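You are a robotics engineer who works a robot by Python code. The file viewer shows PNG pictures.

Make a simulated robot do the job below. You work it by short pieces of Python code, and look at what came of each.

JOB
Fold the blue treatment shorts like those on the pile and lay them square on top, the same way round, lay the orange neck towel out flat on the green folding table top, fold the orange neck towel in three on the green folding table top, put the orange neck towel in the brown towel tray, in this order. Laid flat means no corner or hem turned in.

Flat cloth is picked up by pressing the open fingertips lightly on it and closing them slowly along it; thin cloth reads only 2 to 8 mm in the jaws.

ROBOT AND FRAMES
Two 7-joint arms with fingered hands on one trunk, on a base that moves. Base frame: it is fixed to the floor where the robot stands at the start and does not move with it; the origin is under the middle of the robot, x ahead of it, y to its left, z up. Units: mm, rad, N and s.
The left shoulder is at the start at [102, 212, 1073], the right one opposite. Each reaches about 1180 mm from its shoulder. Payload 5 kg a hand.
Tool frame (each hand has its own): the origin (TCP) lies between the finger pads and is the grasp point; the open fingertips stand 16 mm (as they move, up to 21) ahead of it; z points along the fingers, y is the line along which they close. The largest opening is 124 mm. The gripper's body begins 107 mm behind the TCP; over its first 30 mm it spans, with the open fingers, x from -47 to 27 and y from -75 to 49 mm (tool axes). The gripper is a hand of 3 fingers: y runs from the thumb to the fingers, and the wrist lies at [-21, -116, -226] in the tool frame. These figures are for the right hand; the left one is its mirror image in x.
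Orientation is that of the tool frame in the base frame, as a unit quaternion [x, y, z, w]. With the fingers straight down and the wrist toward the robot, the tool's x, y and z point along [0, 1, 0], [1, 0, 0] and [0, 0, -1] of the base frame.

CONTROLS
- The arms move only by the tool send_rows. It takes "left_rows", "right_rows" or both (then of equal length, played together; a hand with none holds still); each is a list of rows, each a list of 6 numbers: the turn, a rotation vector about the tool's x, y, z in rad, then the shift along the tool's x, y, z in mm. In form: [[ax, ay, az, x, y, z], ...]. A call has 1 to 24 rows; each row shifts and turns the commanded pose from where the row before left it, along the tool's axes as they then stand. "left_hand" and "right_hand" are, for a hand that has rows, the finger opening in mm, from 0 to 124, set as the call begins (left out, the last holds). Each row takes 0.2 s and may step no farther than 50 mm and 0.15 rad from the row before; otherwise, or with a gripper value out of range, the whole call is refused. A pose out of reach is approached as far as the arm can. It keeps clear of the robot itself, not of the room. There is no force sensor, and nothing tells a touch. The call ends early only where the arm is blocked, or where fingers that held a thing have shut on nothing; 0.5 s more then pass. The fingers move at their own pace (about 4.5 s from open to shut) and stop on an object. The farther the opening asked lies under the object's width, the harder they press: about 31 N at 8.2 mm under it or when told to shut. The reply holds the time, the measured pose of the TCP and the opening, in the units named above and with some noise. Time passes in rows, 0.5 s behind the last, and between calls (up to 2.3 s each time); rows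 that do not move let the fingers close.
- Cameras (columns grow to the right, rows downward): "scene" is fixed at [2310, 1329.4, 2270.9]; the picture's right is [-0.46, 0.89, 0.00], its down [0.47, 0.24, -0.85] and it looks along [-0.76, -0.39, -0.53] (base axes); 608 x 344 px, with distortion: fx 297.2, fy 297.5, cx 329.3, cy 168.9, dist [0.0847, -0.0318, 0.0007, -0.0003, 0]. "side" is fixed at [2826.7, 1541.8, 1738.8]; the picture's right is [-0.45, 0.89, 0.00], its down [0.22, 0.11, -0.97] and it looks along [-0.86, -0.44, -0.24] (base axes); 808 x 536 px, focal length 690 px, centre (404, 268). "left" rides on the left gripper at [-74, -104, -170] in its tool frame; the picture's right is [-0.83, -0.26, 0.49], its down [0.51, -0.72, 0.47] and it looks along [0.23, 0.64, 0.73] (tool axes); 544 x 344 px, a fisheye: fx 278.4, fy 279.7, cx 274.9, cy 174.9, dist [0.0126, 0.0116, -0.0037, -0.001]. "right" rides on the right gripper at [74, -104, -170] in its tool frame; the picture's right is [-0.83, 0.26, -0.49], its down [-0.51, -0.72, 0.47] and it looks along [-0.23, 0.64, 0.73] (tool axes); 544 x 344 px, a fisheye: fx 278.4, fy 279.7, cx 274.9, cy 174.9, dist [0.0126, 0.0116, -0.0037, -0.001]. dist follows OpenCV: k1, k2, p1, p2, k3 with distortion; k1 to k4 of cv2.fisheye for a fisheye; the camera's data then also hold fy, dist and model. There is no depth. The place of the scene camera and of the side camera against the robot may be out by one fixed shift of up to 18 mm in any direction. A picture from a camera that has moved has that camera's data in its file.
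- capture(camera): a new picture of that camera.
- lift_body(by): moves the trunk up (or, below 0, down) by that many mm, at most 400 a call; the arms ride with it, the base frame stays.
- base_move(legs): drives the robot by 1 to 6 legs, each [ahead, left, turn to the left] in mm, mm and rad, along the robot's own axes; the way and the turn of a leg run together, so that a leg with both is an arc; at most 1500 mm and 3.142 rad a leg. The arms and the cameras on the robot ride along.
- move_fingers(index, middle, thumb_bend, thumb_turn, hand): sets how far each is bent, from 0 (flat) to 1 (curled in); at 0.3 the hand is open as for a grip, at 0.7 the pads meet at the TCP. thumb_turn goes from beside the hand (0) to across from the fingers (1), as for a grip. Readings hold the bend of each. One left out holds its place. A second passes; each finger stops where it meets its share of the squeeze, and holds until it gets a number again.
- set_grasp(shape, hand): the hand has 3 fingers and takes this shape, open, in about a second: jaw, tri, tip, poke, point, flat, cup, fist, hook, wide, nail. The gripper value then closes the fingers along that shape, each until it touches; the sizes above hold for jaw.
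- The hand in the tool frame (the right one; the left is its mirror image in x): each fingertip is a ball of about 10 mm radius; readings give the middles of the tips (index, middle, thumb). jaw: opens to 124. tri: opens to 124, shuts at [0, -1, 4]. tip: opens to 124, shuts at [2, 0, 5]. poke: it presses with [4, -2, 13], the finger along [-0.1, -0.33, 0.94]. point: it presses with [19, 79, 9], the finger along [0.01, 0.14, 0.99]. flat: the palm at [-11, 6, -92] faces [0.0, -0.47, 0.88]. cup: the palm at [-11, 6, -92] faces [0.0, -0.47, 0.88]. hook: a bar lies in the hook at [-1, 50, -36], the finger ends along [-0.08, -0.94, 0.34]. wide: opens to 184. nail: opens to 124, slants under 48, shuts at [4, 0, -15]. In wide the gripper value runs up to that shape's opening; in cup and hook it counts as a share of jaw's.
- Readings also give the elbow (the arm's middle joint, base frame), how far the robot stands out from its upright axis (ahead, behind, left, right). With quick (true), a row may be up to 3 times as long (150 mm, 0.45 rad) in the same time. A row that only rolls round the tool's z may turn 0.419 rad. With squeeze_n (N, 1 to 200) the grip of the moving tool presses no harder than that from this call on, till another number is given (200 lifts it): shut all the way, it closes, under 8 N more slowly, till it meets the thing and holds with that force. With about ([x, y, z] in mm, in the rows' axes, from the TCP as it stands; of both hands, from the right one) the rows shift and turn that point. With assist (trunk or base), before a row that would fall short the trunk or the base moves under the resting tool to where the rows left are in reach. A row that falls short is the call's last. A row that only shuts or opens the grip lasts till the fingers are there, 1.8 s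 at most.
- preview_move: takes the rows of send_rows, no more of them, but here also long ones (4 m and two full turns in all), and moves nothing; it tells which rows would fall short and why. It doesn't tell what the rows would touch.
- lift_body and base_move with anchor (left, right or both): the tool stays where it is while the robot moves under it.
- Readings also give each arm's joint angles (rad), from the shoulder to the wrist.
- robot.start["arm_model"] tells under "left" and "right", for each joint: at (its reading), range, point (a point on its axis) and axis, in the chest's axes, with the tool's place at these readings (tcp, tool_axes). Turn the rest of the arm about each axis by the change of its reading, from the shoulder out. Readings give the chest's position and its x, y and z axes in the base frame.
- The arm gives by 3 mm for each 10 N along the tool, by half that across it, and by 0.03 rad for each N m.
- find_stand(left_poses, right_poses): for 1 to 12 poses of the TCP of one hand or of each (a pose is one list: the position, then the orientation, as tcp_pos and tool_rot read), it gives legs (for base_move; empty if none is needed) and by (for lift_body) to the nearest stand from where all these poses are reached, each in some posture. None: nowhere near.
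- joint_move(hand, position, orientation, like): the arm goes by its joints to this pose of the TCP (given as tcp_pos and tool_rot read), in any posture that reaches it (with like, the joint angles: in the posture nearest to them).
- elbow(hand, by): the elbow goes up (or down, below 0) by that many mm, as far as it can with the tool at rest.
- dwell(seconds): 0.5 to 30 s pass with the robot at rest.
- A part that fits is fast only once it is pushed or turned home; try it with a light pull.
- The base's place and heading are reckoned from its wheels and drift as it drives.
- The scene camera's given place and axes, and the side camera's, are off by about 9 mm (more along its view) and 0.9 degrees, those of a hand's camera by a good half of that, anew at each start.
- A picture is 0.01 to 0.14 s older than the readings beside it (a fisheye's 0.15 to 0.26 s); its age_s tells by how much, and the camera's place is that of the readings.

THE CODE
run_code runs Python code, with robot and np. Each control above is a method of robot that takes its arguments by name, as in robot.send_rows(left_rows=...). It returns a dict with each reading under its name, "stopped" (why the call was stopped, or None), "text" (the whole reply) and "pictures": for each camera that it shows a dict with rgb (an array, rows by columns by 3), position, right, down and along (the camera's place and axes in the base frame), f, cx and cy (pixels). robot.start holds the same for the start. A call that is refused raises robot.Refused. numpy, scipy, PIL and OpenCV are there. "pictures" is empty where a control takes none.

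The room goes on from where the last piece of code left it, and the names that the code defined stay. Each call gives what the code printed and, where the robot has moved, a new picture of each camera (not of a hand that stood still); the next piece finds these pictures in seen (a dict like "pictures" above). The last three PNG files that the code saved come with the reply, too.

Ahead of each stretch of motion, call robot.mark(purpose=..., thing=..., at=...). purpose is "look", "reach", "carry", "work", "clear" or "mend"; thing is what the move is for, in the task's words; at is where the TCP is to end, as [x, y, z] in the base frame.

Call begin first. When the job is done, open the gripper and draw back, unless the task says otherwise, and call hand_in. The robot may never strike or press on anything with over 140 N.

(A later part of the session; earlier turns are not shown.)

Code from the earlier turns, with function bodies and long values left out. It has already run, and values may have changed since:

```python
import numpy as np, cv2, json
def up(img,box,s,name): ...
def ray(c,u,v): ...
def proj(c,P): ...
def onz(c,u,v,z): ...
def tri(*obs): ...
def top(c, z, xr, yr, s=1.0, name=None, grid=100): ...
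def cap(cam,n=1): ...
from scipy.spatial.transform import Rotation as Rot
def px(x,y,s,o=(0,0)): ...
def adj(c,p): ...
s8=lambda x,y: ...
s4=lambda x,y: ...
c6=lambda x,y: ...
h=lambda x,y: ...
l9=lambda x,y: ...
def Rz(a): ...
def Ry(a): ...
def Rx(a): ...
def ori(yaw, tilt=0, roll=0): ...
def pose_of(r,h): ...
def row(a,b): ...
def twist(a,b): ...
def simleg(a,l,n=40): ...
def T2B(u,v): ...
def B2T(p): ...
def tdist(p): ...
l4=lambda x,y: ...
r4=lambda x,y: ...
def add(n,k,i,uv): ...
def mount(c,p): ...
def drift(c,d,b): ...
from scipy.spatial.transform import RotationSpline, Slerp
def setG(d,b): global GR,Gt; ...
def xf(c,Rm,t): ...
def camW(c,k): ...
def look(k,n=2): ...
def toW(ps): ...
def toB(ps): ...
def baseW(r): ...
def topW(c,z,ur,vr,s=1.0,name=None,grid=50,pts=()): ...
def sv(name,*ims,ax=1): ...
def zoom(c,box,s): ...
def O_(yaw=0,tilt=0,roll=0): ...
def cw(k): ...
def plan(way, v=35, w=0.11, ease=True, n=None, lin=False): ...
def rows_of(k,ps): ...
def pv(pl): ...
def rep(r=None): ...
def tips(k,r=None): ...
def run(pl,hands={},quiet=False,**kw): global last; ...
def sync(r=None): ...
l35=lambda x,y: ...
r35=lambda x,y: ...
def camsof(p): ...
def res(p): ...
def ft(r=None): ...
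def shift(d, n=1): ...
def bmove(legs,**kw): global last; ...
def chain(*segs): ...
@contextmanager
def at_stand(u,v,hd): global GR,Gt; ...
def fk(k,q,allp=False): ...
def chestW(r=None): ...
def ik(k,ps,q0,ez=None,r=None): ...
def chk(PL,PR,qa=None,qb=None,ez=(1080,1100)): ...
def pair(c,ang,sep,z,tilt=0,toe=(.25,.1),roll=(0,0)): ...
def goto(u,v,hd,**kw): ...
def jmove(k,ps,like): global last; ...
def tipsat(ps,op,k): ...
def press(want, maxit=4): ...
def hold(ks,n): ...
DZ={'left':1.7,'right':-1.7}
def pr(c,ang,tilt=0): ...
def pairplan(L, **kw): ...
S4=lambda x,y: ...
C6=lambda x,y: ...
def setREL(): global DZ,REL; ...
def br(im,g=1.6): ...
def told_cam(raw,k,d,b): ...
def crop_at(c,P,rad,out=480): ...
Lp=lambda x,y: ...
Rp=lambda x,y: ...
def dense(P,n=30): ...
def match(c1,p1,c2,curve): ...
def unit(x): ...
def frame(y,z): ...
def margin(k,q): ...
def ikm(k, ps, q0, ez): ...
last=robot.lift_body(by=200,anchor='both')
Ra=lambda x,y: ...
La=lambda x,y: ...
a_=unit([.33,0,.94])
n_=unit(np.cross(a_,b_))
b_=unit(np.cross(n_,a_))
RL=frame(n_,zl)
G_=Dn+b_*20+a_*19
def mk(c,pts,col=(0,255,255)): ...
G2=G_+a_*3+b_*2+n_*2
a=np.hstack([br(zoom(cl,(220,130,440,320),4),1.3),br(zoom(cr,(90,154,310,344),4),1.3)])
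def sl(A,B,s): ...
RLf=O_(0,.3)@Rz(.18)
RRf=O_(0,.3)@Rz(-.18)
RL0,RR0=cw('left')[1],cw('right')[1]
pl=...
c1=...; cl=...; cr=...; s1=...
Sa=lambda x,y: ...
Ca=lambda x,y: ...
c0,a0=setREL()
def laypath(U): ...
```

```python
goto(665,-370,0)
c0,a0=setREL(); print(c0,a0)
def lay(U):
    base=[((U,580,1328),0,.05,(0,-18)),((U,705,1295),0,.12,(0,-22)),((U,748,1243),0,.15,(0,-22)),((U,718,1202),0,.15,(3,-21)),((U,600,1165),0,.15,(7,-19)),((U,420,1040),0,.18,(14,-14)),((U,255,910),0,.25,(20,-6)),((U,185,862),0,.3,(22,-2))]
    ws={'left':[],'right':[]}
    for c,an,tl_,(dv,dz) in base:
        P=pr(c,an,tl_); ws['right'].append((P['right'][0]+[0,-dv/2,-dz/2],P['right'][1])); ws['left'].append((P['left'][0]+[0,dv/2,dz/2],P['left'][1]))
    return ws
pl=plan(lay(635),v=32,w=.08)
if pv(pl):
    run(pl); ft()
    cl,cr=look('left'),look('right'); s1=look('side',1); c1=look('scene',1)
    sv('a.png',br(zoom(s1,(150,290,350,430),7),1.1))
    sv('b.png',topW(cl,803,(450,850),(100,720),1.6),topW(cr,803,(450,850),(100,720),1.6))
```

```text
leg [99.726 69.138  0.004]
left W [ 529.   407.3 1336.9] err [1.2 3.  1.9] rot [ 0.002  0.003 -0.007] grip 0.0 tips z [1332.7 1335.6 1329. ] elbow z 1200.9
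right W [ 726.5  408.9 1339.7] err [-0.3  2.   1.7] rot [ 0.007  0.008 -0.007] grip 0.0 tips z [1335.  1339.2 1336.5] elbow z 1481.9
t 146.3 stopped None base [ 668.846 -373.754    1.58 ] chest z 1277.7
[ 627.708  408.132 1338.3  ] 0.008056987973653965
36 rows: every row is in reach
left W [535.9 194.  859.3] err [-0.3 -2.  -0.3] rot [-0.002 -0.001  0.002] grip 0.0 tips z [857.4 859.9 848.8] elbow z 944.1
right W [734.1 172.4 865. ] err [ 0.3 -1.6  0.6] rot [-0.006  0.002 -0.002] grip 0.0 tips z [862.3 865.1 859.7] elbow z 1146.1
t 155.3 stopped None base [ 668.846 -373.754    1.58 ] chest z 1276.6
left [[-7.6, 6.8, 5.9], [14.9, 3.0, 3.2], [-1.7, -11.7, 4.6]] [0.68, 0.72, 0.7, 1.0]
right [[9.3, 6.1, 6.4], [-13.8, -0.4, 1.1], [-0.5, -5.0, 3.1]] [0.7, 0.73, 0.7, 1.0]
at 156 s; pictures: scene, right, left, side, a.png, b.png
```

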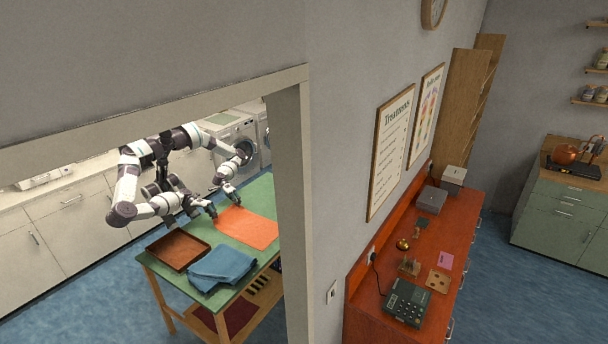

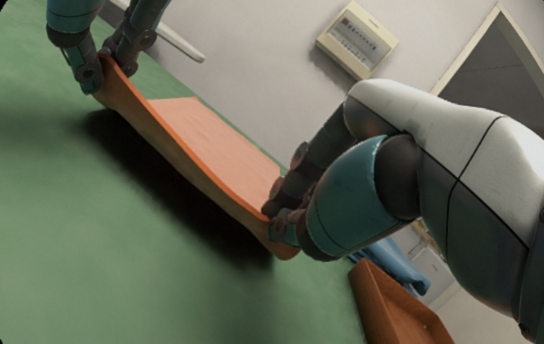

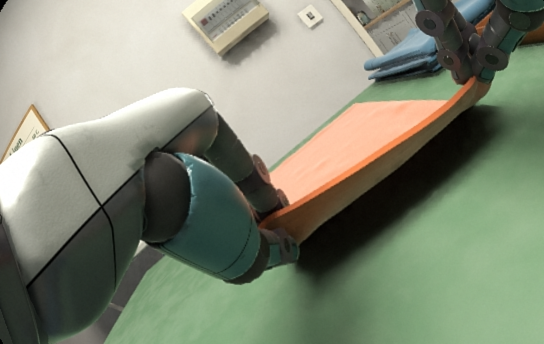

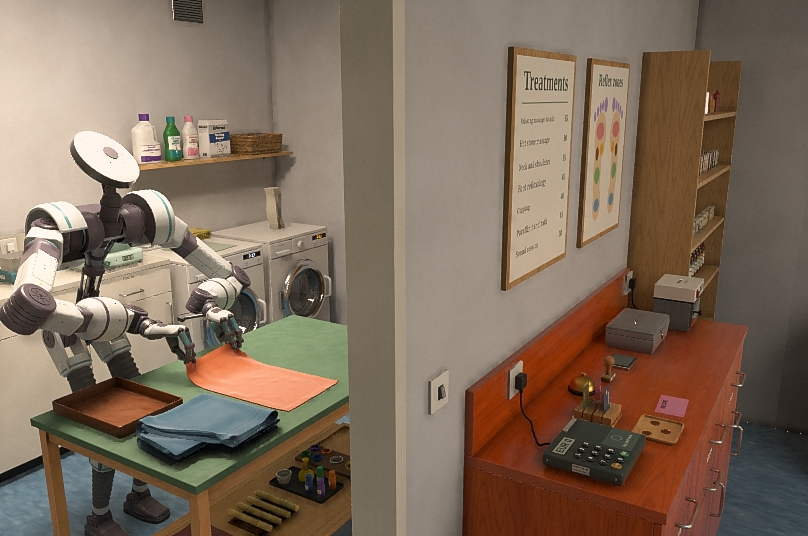

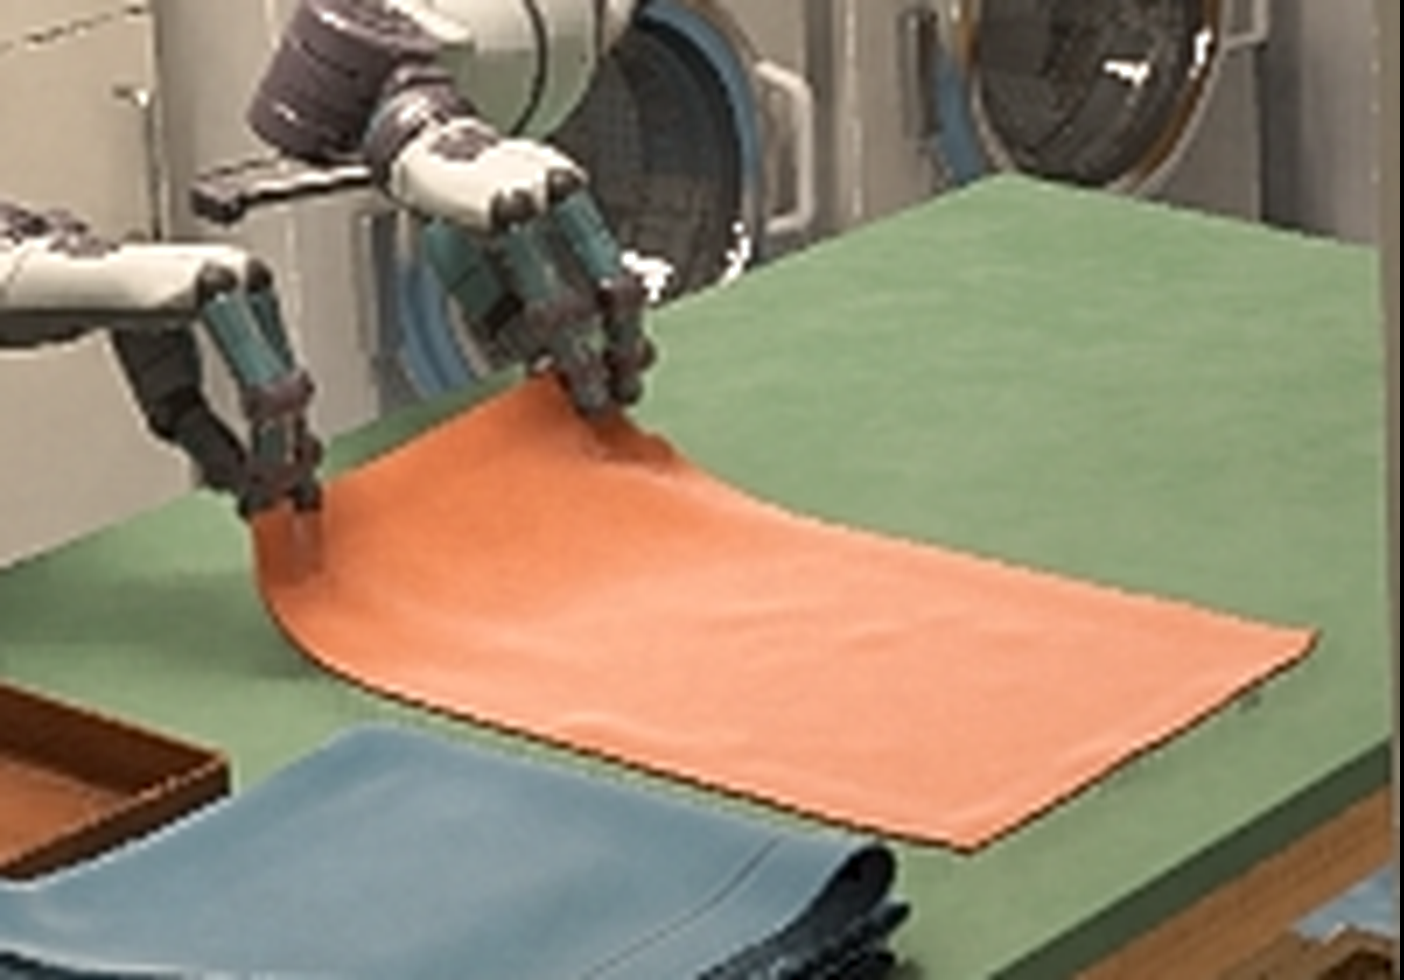

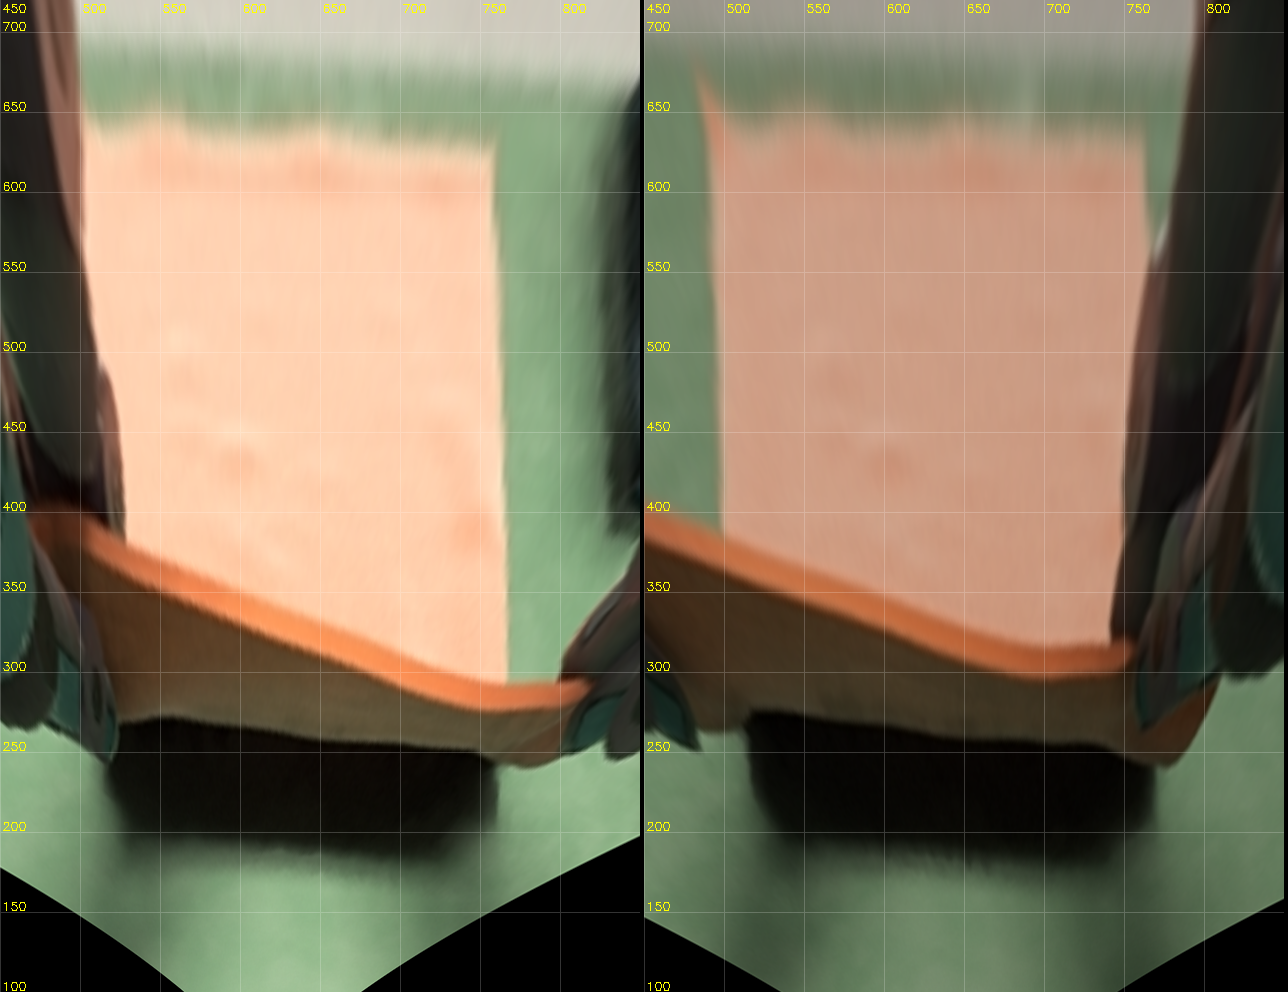

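```python
RLc,RRc=cw('left')[1],cw('right')[1]
pl=plan({'left':[((537,160,833),RLc)],'right':[((737,141,833),RRc)]},v=16)
pv(pl); run(pl)
robot.mark(purpose='clear',thing='orange neck towel',at=list(toB(((750,130,900),np.eye(3)))[0]))
pl=chain(lambda:plan({'left':[((537,158,839),RLc)],'right':[((738,139,839),RRc)]},n=6,ease=False),
         lambda:plan({'left':[((532,128,858),RLc),((525,125,915),O_(-.1,.1))],'right':[((744,110,858),RRc),((750,120,915),O_(.1,.1))]},v=22,w=.09))
if pv(pl):
    run(pl,{'left':34,'right':34})
    cl,cr=look('left'),look('right'); s1=look('side',1); c1=look('scene',1)
    sv('a.png',br(zoom(s1,(150,290,350,430),7),1.1))
    sv('b.png',topW(cl,803,(450,850),(60,680),1.6),topW(cr,803,(450,850),(60,680),1.6))
```

```text
5 rows: every row is in reach
left W [536.9 158.5 832.8] err [-0.1 -1.5 -0.2] rot [-0.002 -0.001  0.   ] grip 0.0 tips z [830.9 833.4 822.3] elbow z 942.0
right W [736.7 139.4 833.8] err [-0.3 -1.6  0.8] rot [-0.006  0.003 -0.001] grip 0.0 tips z [831.1 833.9 828.5] elbow z 1103.1
t 159.2 stopped None base [ 668.846 -373.754    1.58 ] chest z 1277.9
16 rows: left hand would fall short: row 10, 11, 12, 13, 14, 15 (row 10: joint 4 at its end (1 is at the shoulder); short by 9.0 mm and 0.07 rad; the last pose is in reach with the trunk moved by 50.0 mm; with assist the robot looks for a place from which the rows are in reach) | right hand would fall short: row 10, 11, 12, 13, 14, 15, 16 (row 10: joint 4 at its end (1 is at the shoulder); short by 10.0 mm and 0.07 rad; the last pose is in reach with the trunk moved by 50.0 mm; with assist the robot looks for a place from which the rows are in reach)
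at 159 s; pictures: scene, right, left, side
```

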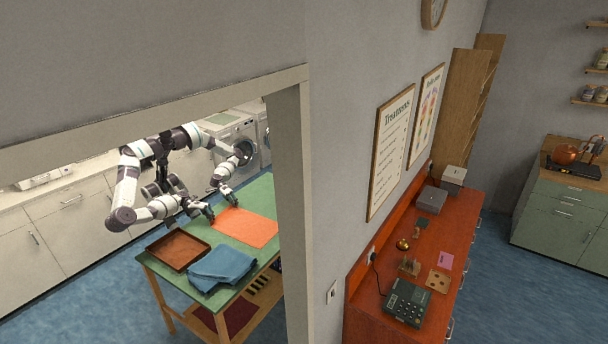

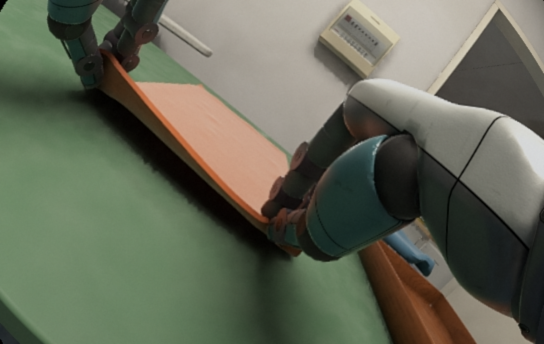

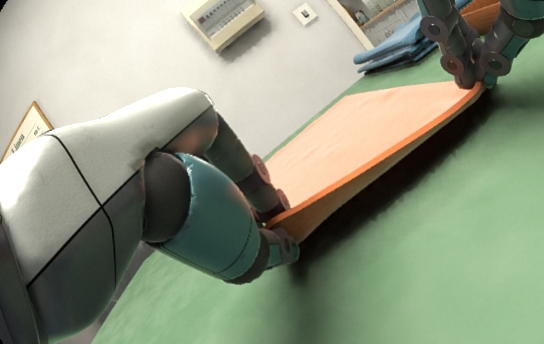

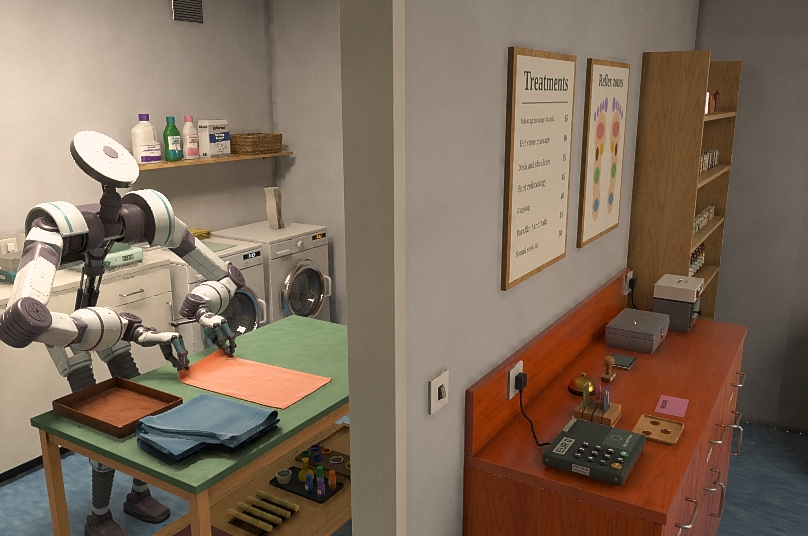

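```python
pl=chain(lambda:plan({'left':[((537,157,838),sl(RLc,O_(-.1,.0),.15))],'right':[((738,138,838),sl(RRc,O_(.1,0),.15))]},n=6,ease=False),
         lambda:plan({'left':[((530,134,845),O_(-.12,.25)),((520,128,865),O_(-.08,.08)),((515,150,905),O_(0,0))],'right':[((746,118,845),O_(.12,.22)),((754,120,865),O_(.08,.05)),((757,148,905),O_(0,0))]},v=22,w=.09))
if pv(pl):
    run(pl,{'left':34,'right':34})
    cl,cr=look('left'),look('right'); s1=look('side',1); c1=look('scene',1)
    sv('a.png',br(zoom(s1,(150,290,350,430),7),1.1))
    sv('b.png',topW(cl,803,(450,850),(60,680),1.6),topW(cr,803,(450,850),(60,680),1.6))
```

```text
16 rows: every row is in reach
left W [515.1 149.5 904.7] err [ 0.1 -0.5 -0.3] rot [-0.002 -0.002 -0.003] grip 34.4 tips z [899.7 900.7 900.6] elbow z 959.0
right W [756.9 147.7 905.4] err [-0.1 -0.3  0.4] rot [-0.002 -0.     0.001] grip 35.5 tips z [900.7 900.1 901.4] elbow z 1207.9
t 163.6 stopped None base [ 668.846 -373.754    1.58 ] chest z 1277.7
at 164 s; pictures: scene, right, left, side, a.png, b.png
```

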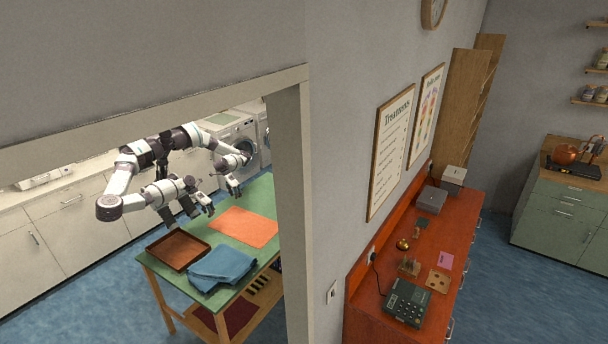

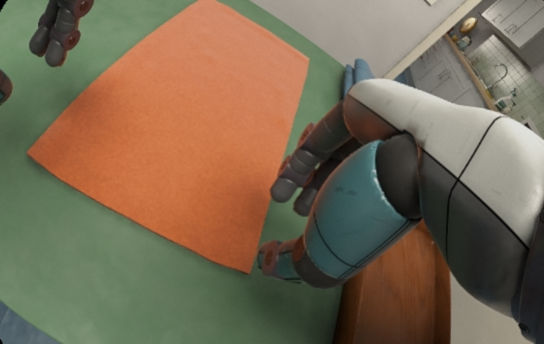

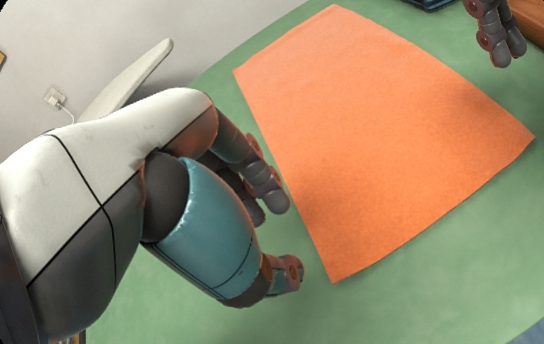

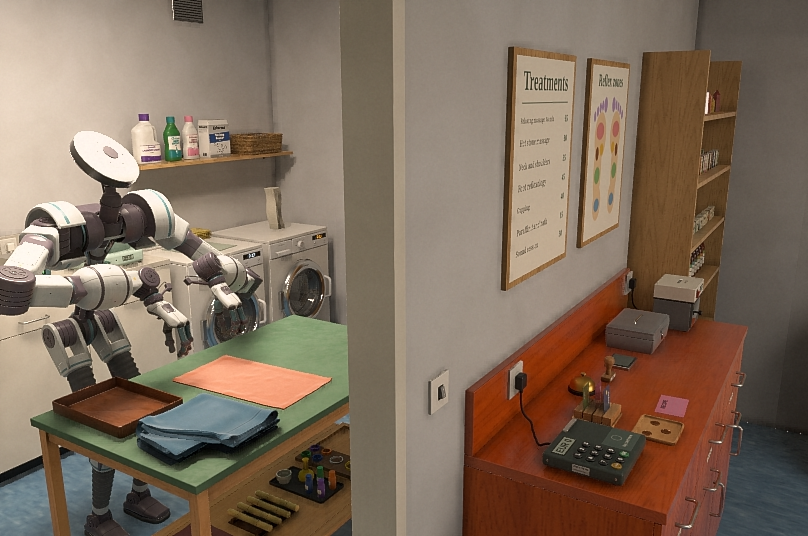

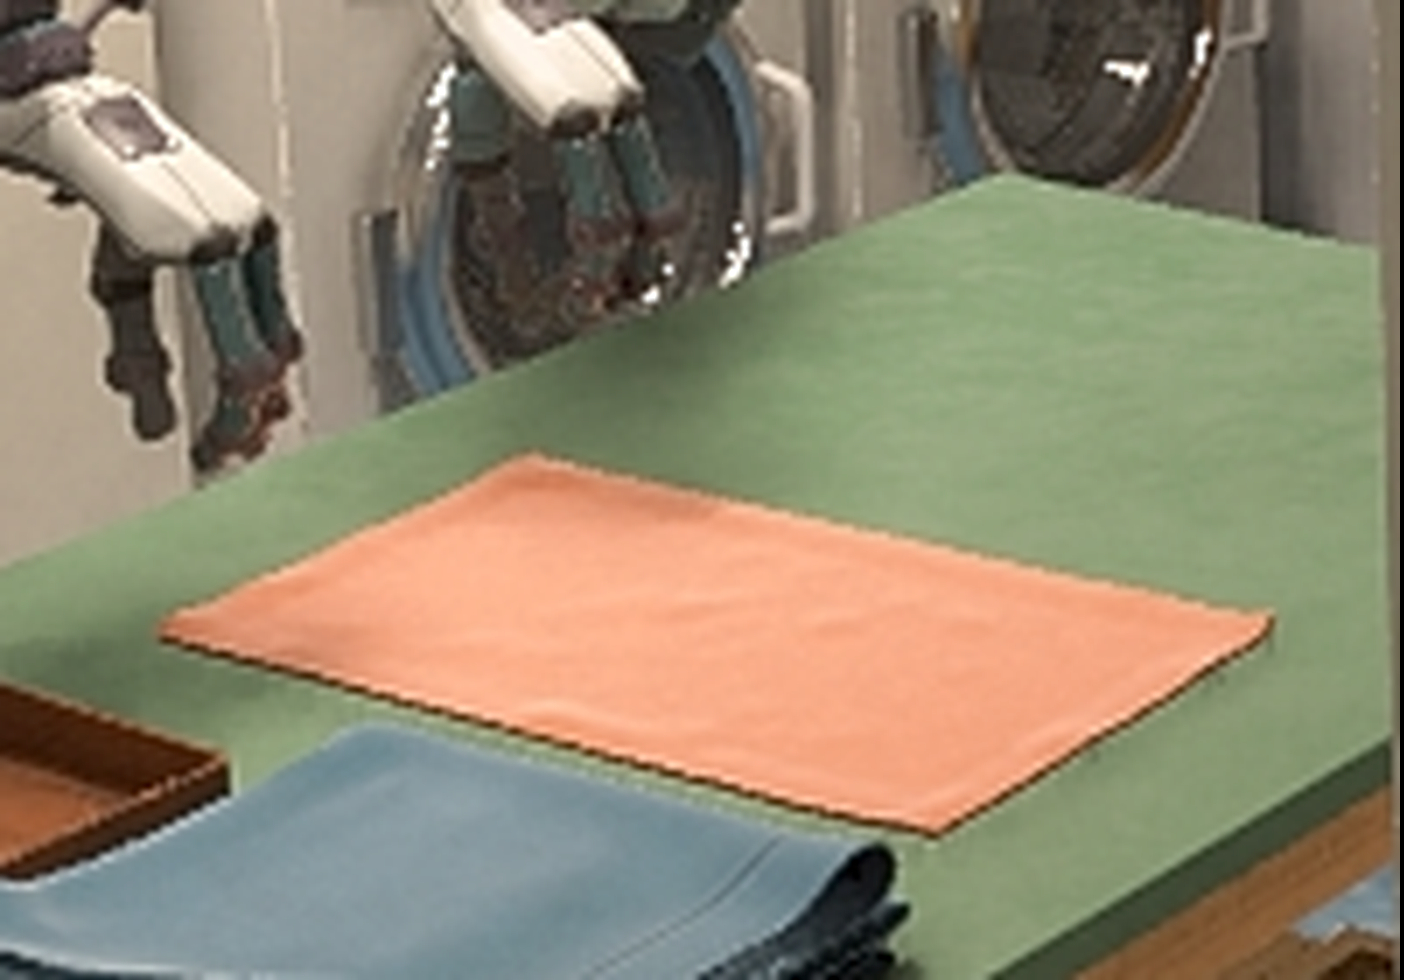

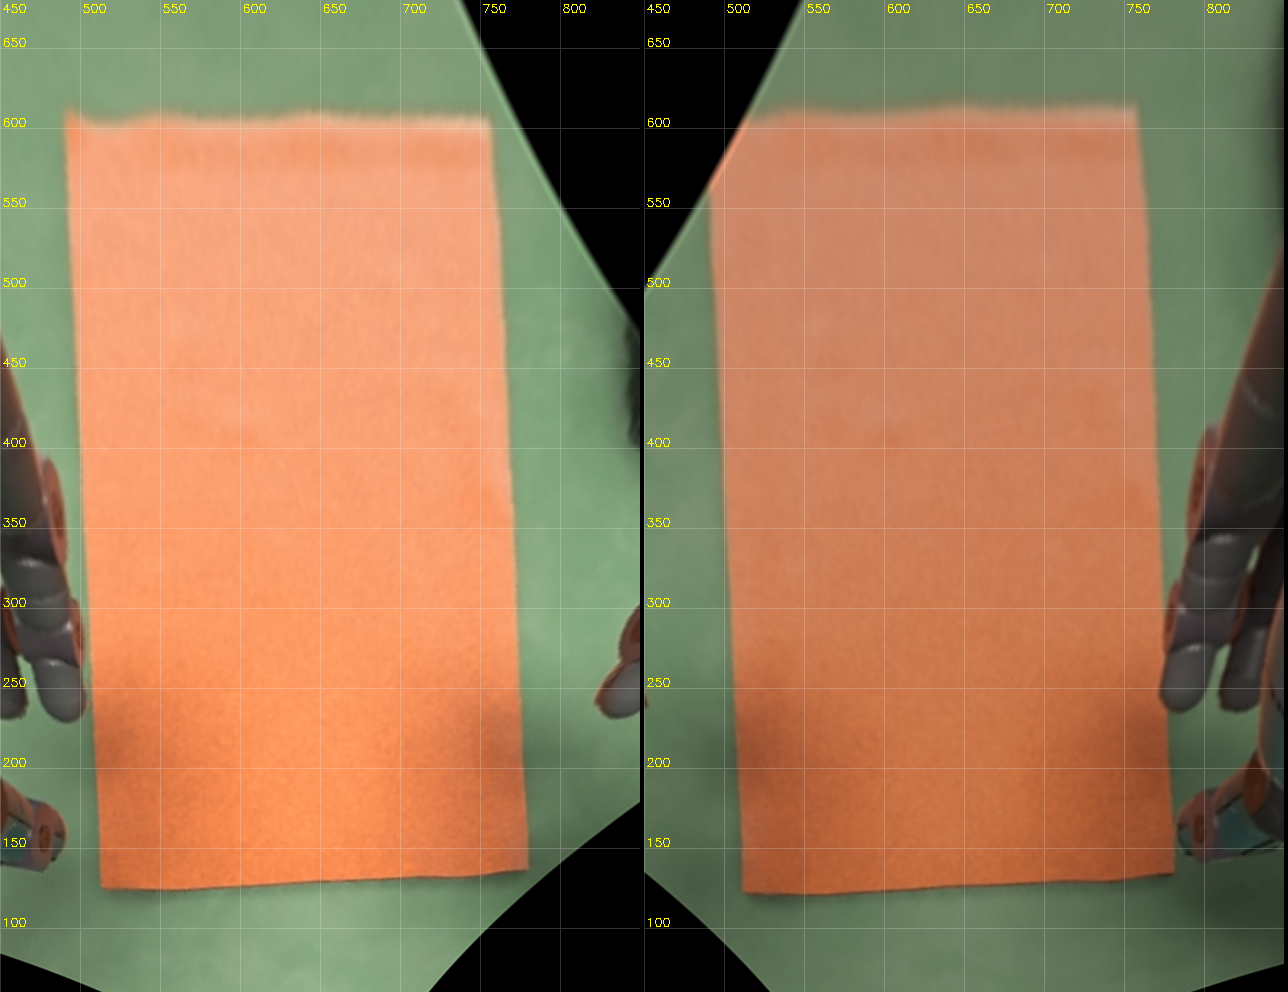

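```python
last=robot.dwell(seconds=2.0)
S7=lambda x,y:px(x,y,7,(150,290))
print([onz(s1,*S7(*q),804).round(1) for q in [(532,455),(160,632),(940,828),(1275,618)]])
NL,NR=np.array([512.5,123.5,0]),np.array([780.5,135,0]); TA=0.045
eu=np.array([np.cos(TA),np.sin(TA),0]); ev=np.array([-np.sin(TA),np.cos(TA),0]); TO_=(NL+NR)/2
def TP(x,s,z): return TO_+eu*x+ev*s+[0,0,z]
def OH(k,tilt,toe=.08): return Rz(TA)@O_(0,tilt)@Rz(toe if k=='left' else -toe)
XH={'left':-110,'right':110}
def both(L,**kw): return plan({k:[(TP(XH[k],s,z+ZO[k]),OH(k,t)) for s,z,t in L] for k in XH},**kw)
ZO={'left':1.,'right':-1.}
robot.mark(purpose='reach',thing='orange neck towel',at=list(toB((TP(110,31,818),np.eye(3)))[0]))
pl=both([(31,840,0.01),(31,818,0.01)],v=20)
if pv(pl):
    run(pl); press({'left':4,'right':4})
    cl,cr=look('left'),look('right')
    sv('a.png',zoom(cl,(200,130,400,320),4),br(zoom(cr,(160,130,360,320),4),1.2))
```

```text
[array([516.5, 116.8, 804. ]), array([779.9, 136.6, 804. ]), array([747.2, 603.9, 804. ]), array([484.3, 587.5, 804. ])]
7 rows: every row is in reach
left W [535.  155.2 819.1] err [-0.2 -0.1  0.1] rot [-0.     0.004 -0.004] grip 34.4 tips z [814.3 815.5 814.6] elbow z 937.9
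right W [755.4 163.9 817.2] err [ 0.4 -1.3  0.2] rot [-0.002  0.002  0.002] grip 35.5 tips z [812.8 812.2 812.9] elbow z 1171.1
t 167.4 stopped None base [ 668.846 -373.754    1.58 ] chest z 1278.0
left W [534.8 154.7 817.1] err [-0.5 -0.6  3.7] rot [ 0.004  0.004 -0.004] grip 34.8 tips z [812.4 812.3 813.4] elbow z 937.1
right W [754.9 164.1 816.2] err [-0.1 -1.1  4.1] rot [-0.     0.003  0.   ] grip 32.2 tips z [809.4 812.2 811.8] elbow z 1169.0
t 169.0 stopped None base [ 668.846 -373.754    1.58 ] chest z 1278.0
left [[-9.5, 27.5, 5.0], [15.9, 27.1, 5.2], [-0.4, -27.0, 3.3]] [0.59, 0.59, 0.58, 1.0]
right [[8.9, 25.8, 7.1], [-16.1, 26.1, 4.2], [0.5, -28.3, 4.1]] [0.59, 0.59, 0.59, 1.0]
at 169 s; pictures: scene, right, left, side, a.png
```

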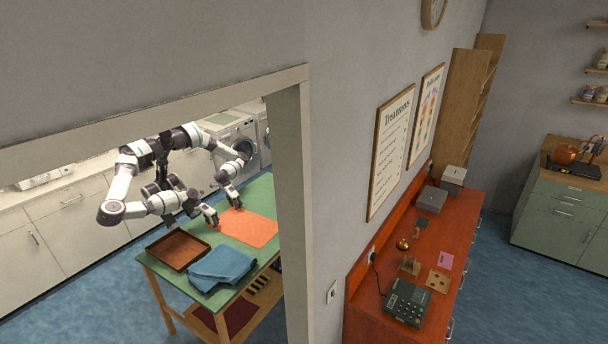

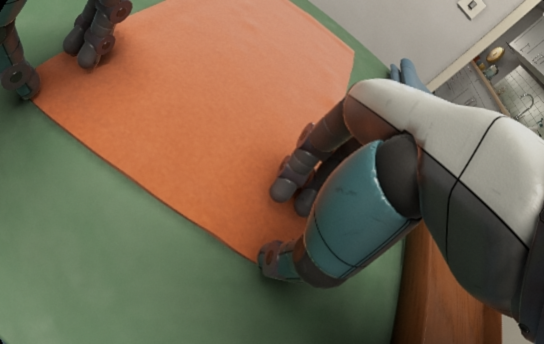

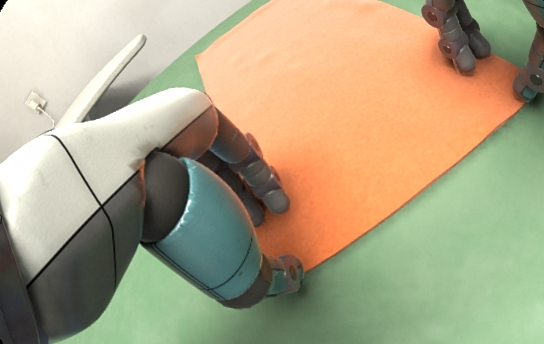

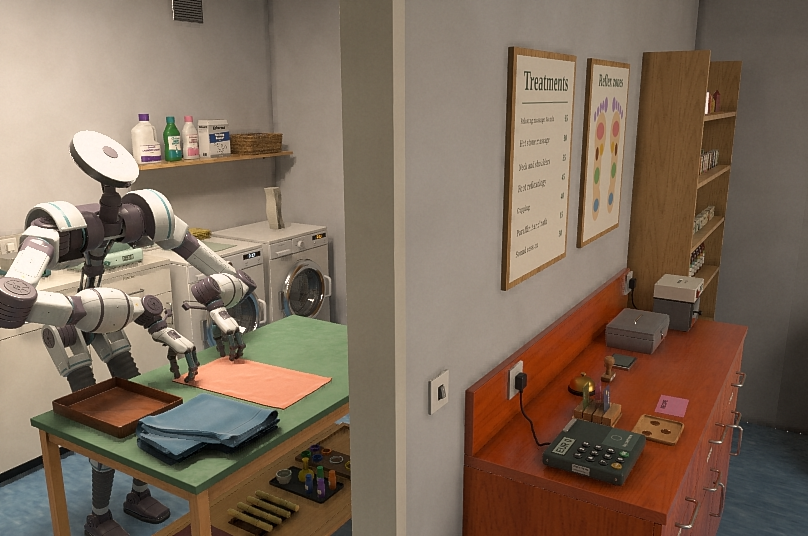

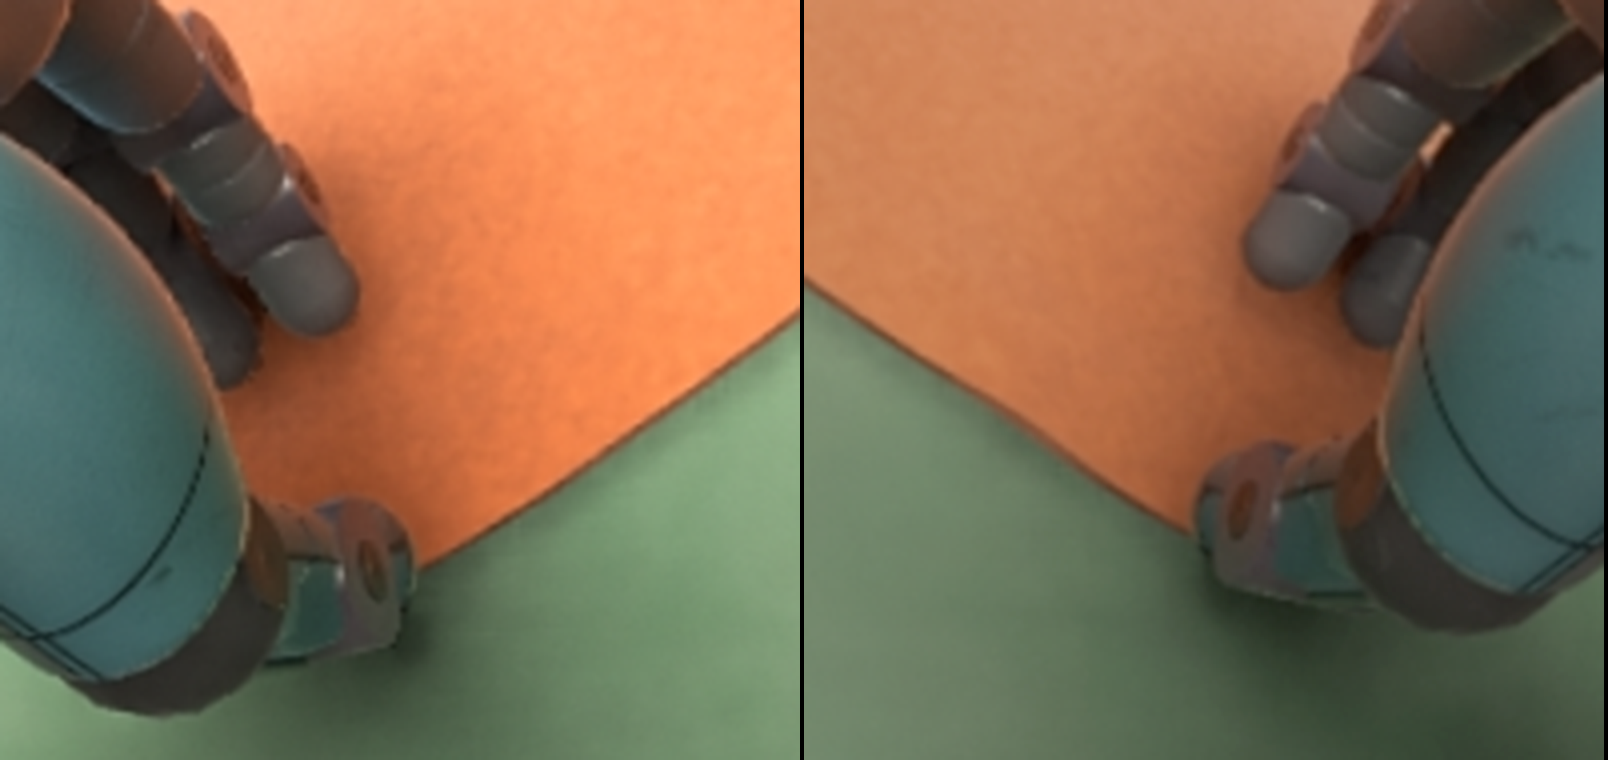

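```python
pl=shift({k:ev*12+[0,0,-.5] for k in XH},6)
for k in pl: pl[k]+=[pl[k][-1]]*3
run(pl,{'left':0,'right':0}); ft()
cl,cr=look('left',1),look('right',1); a=np.hstack([zoom(cl,(200,130,400,320),4),br(zoom(cr,(160,130,360,320),4),1.2)])
robot.mark(purpose='work',thing='orange neck towel',at=list(toB((TP(110,275,835),np.eye(3)))[0]))
run(both([(52,850,-.08)],v=14)); ft()
cl,cr=look('left',1),look('right',1)
sv('a.png',a,np.hstack([zoom(cl,(200,130,400,320),4),br(zoom(cr,(160,130,360,320),4),1.2)]),ax=0)
```

```text
left W [534.3 166.3 817.5] err [-0.3 -1.   4.6] rot [ 0.002  0.002 -0.004] grip 0.0 tips z [811.1 813.2 813.9] elbow z 937.0
right W [753.9 175.8 816.2] err [-0.5 -1.3  4.6] rot [-0.002  0.004  0.002] grip 0.0 tips z [811.5 812.  812. ] elbow z 1174.0
t 171.3 stopped None base [ 668.846 -373.754    1.58 ] chest z 1277.6
left [[-8.5, 6.2, 6.5], [15.1, 1.2, 4.4], [-0.1, -12.5, 3.5]] [0.69, 0.72, 0.7, 1.0]
right [[8.4, 5.2, 4.8], [-15.8, 3.6, 4.2], [0.8, -13.4, 4.1]] [0.7, 0.71, 0.69, 1.0]
left W [533.4 176.8 851.8] err [-0.8  0.5  0.8] rot [ 0.002  0.003 -0.004] grip 0.0 tips z [845.8 847.3 847.9] elbow z 943.2
right W [754.8 185.7 849.5] err [ 0.7 -0.4  0.5] rot [-0.002 -0.001  0.004] grip 0.0 tips z [844.3 844.9 846.5] elbow z 1204.1
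t 172.8 stopped None base [ 668.846 -373.754    1.58 ] chest z 1277.2
left [[-10.4, 4.6, 5.7], [15.1, 1.2, 4.4], [-0.7, -13.1, 4.9]] [0.69, 0.72, 0.7, 1.0]
right [[8.4, 5.2, 4.8], [-15.8, 3.6, 4.2], [0.8, -13.4, 4.1]] [0.7, 0.71, 0.69, 1.0]
at 173 s; pictures: scene, right, left, side, a.png
```

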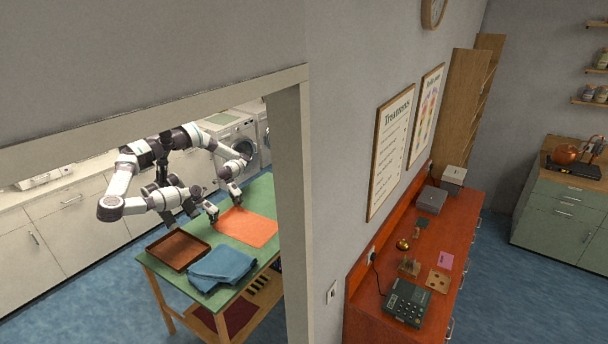

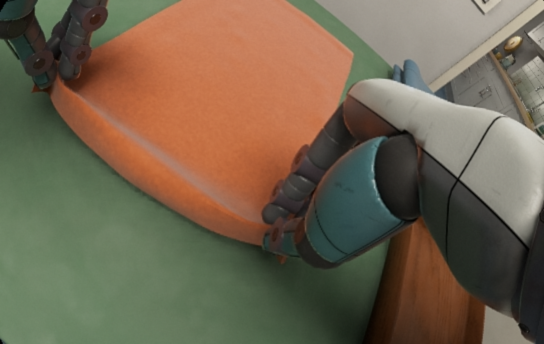

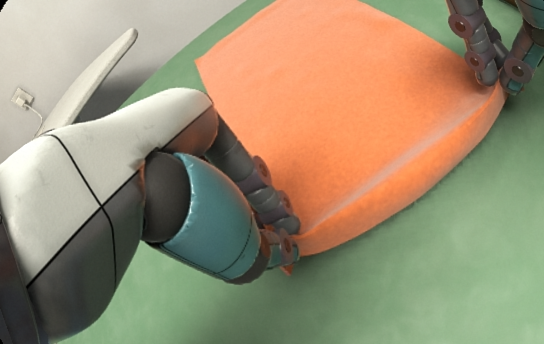

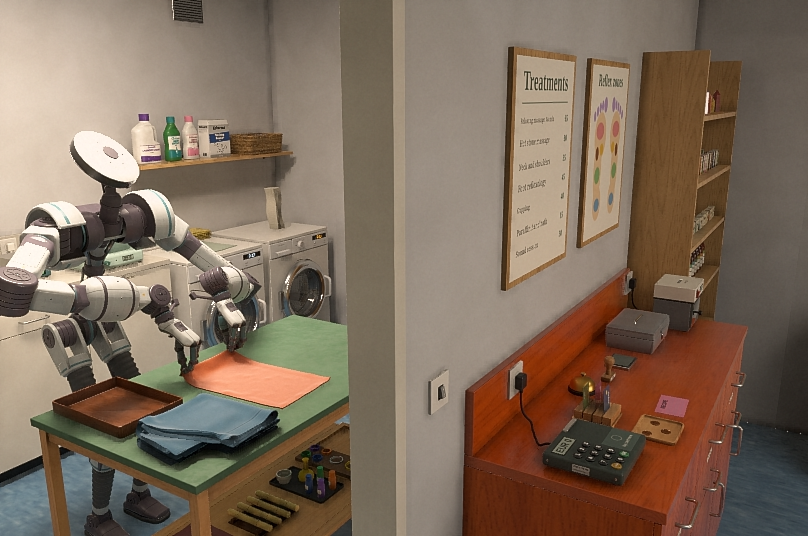

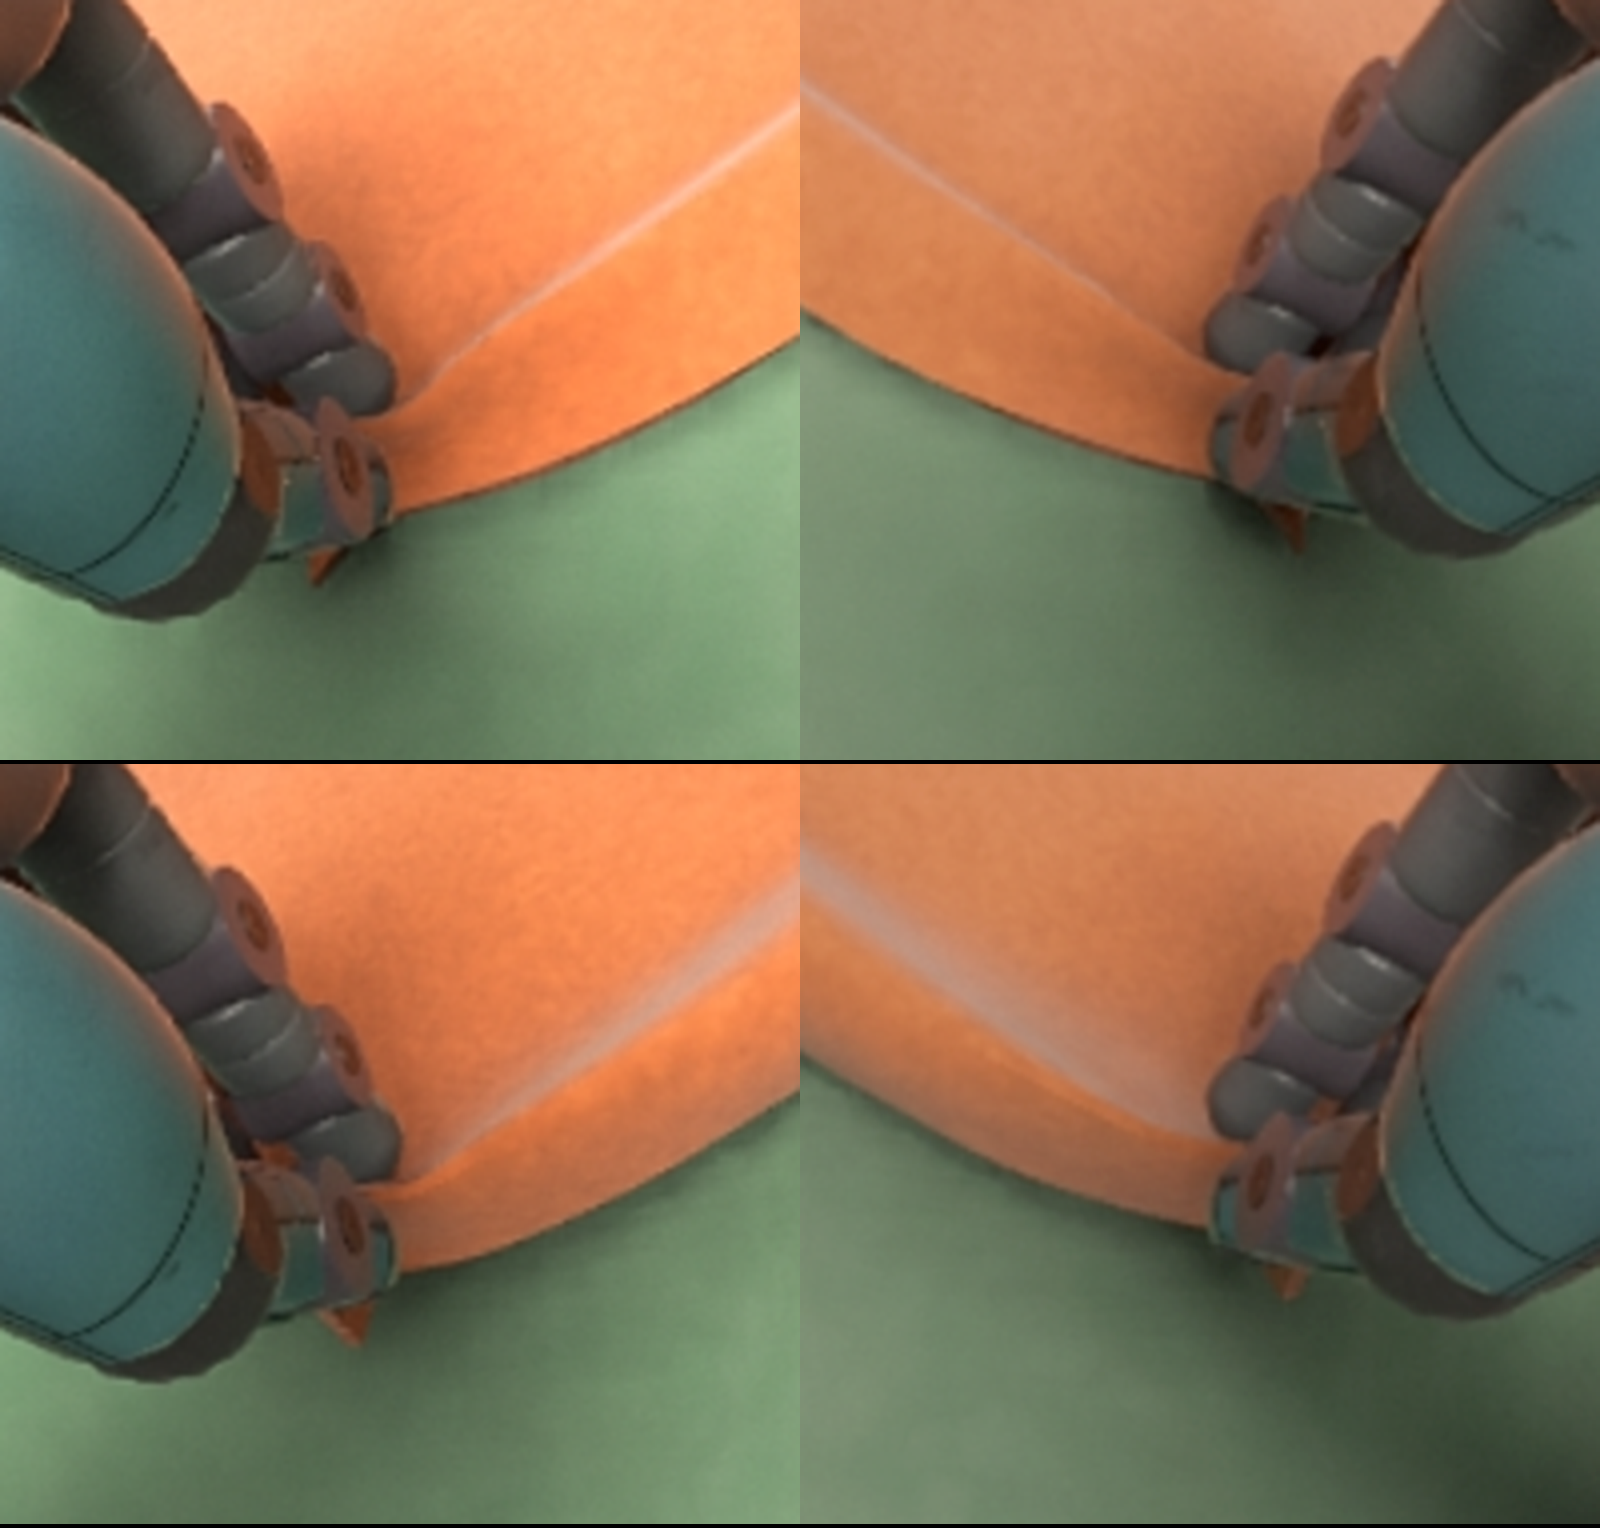

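```python
pl=both([(100,895,-.35),(165,910,-.6),(225,885,-.8),(262,838,-.92)],v=22,w=.08)
if pv(pl):
    run(pl); ft()
    cl,cr=look('left'),look('right'); s1=look('side',1)
    sv('a.png',br(zoom(s1,(150,290,350,430),7),1.1))
    sv('b.png',topW(cl,806,(450,850),(200,680),1.8),topW(cr,806,(450,850),(200,680),1.8))
```

```text
15 rows: every row is in reach
left W [524.2 386.1 838.8] err [-0.6  0.1 -0.2] rot [0.    0.004 0.002] grip 0.0 tips z [832.3 835.2 846.3] elbow z 1070.1
right W [744.6 395.6 836.7] err [-0.  -0.4 -0.3] rot [ 0.    -0.001 -0.002] grip 0.0 tips z [831.2 830.5 845.4] elbow z 1181.9
t 176.5 stopped None base [ 668.854 -373.853    1.58 ] chest z 1277.1
left [[-10.4, 4.6, 5.7], [15.3, 1.2, 2.8], [-1.1, -12.4, 3.9]] [0.69, 0.72, 0.7, 1.0]
right [[7.8, 3.7, 5.0], [-16.2, 4.3, 2.9], [-0.8, -14.2, 4.2]] [0.7, 0.71, 0.7, 1.0]
at 177 s; pictures: scene, right, left, side, a.png, b.png
```

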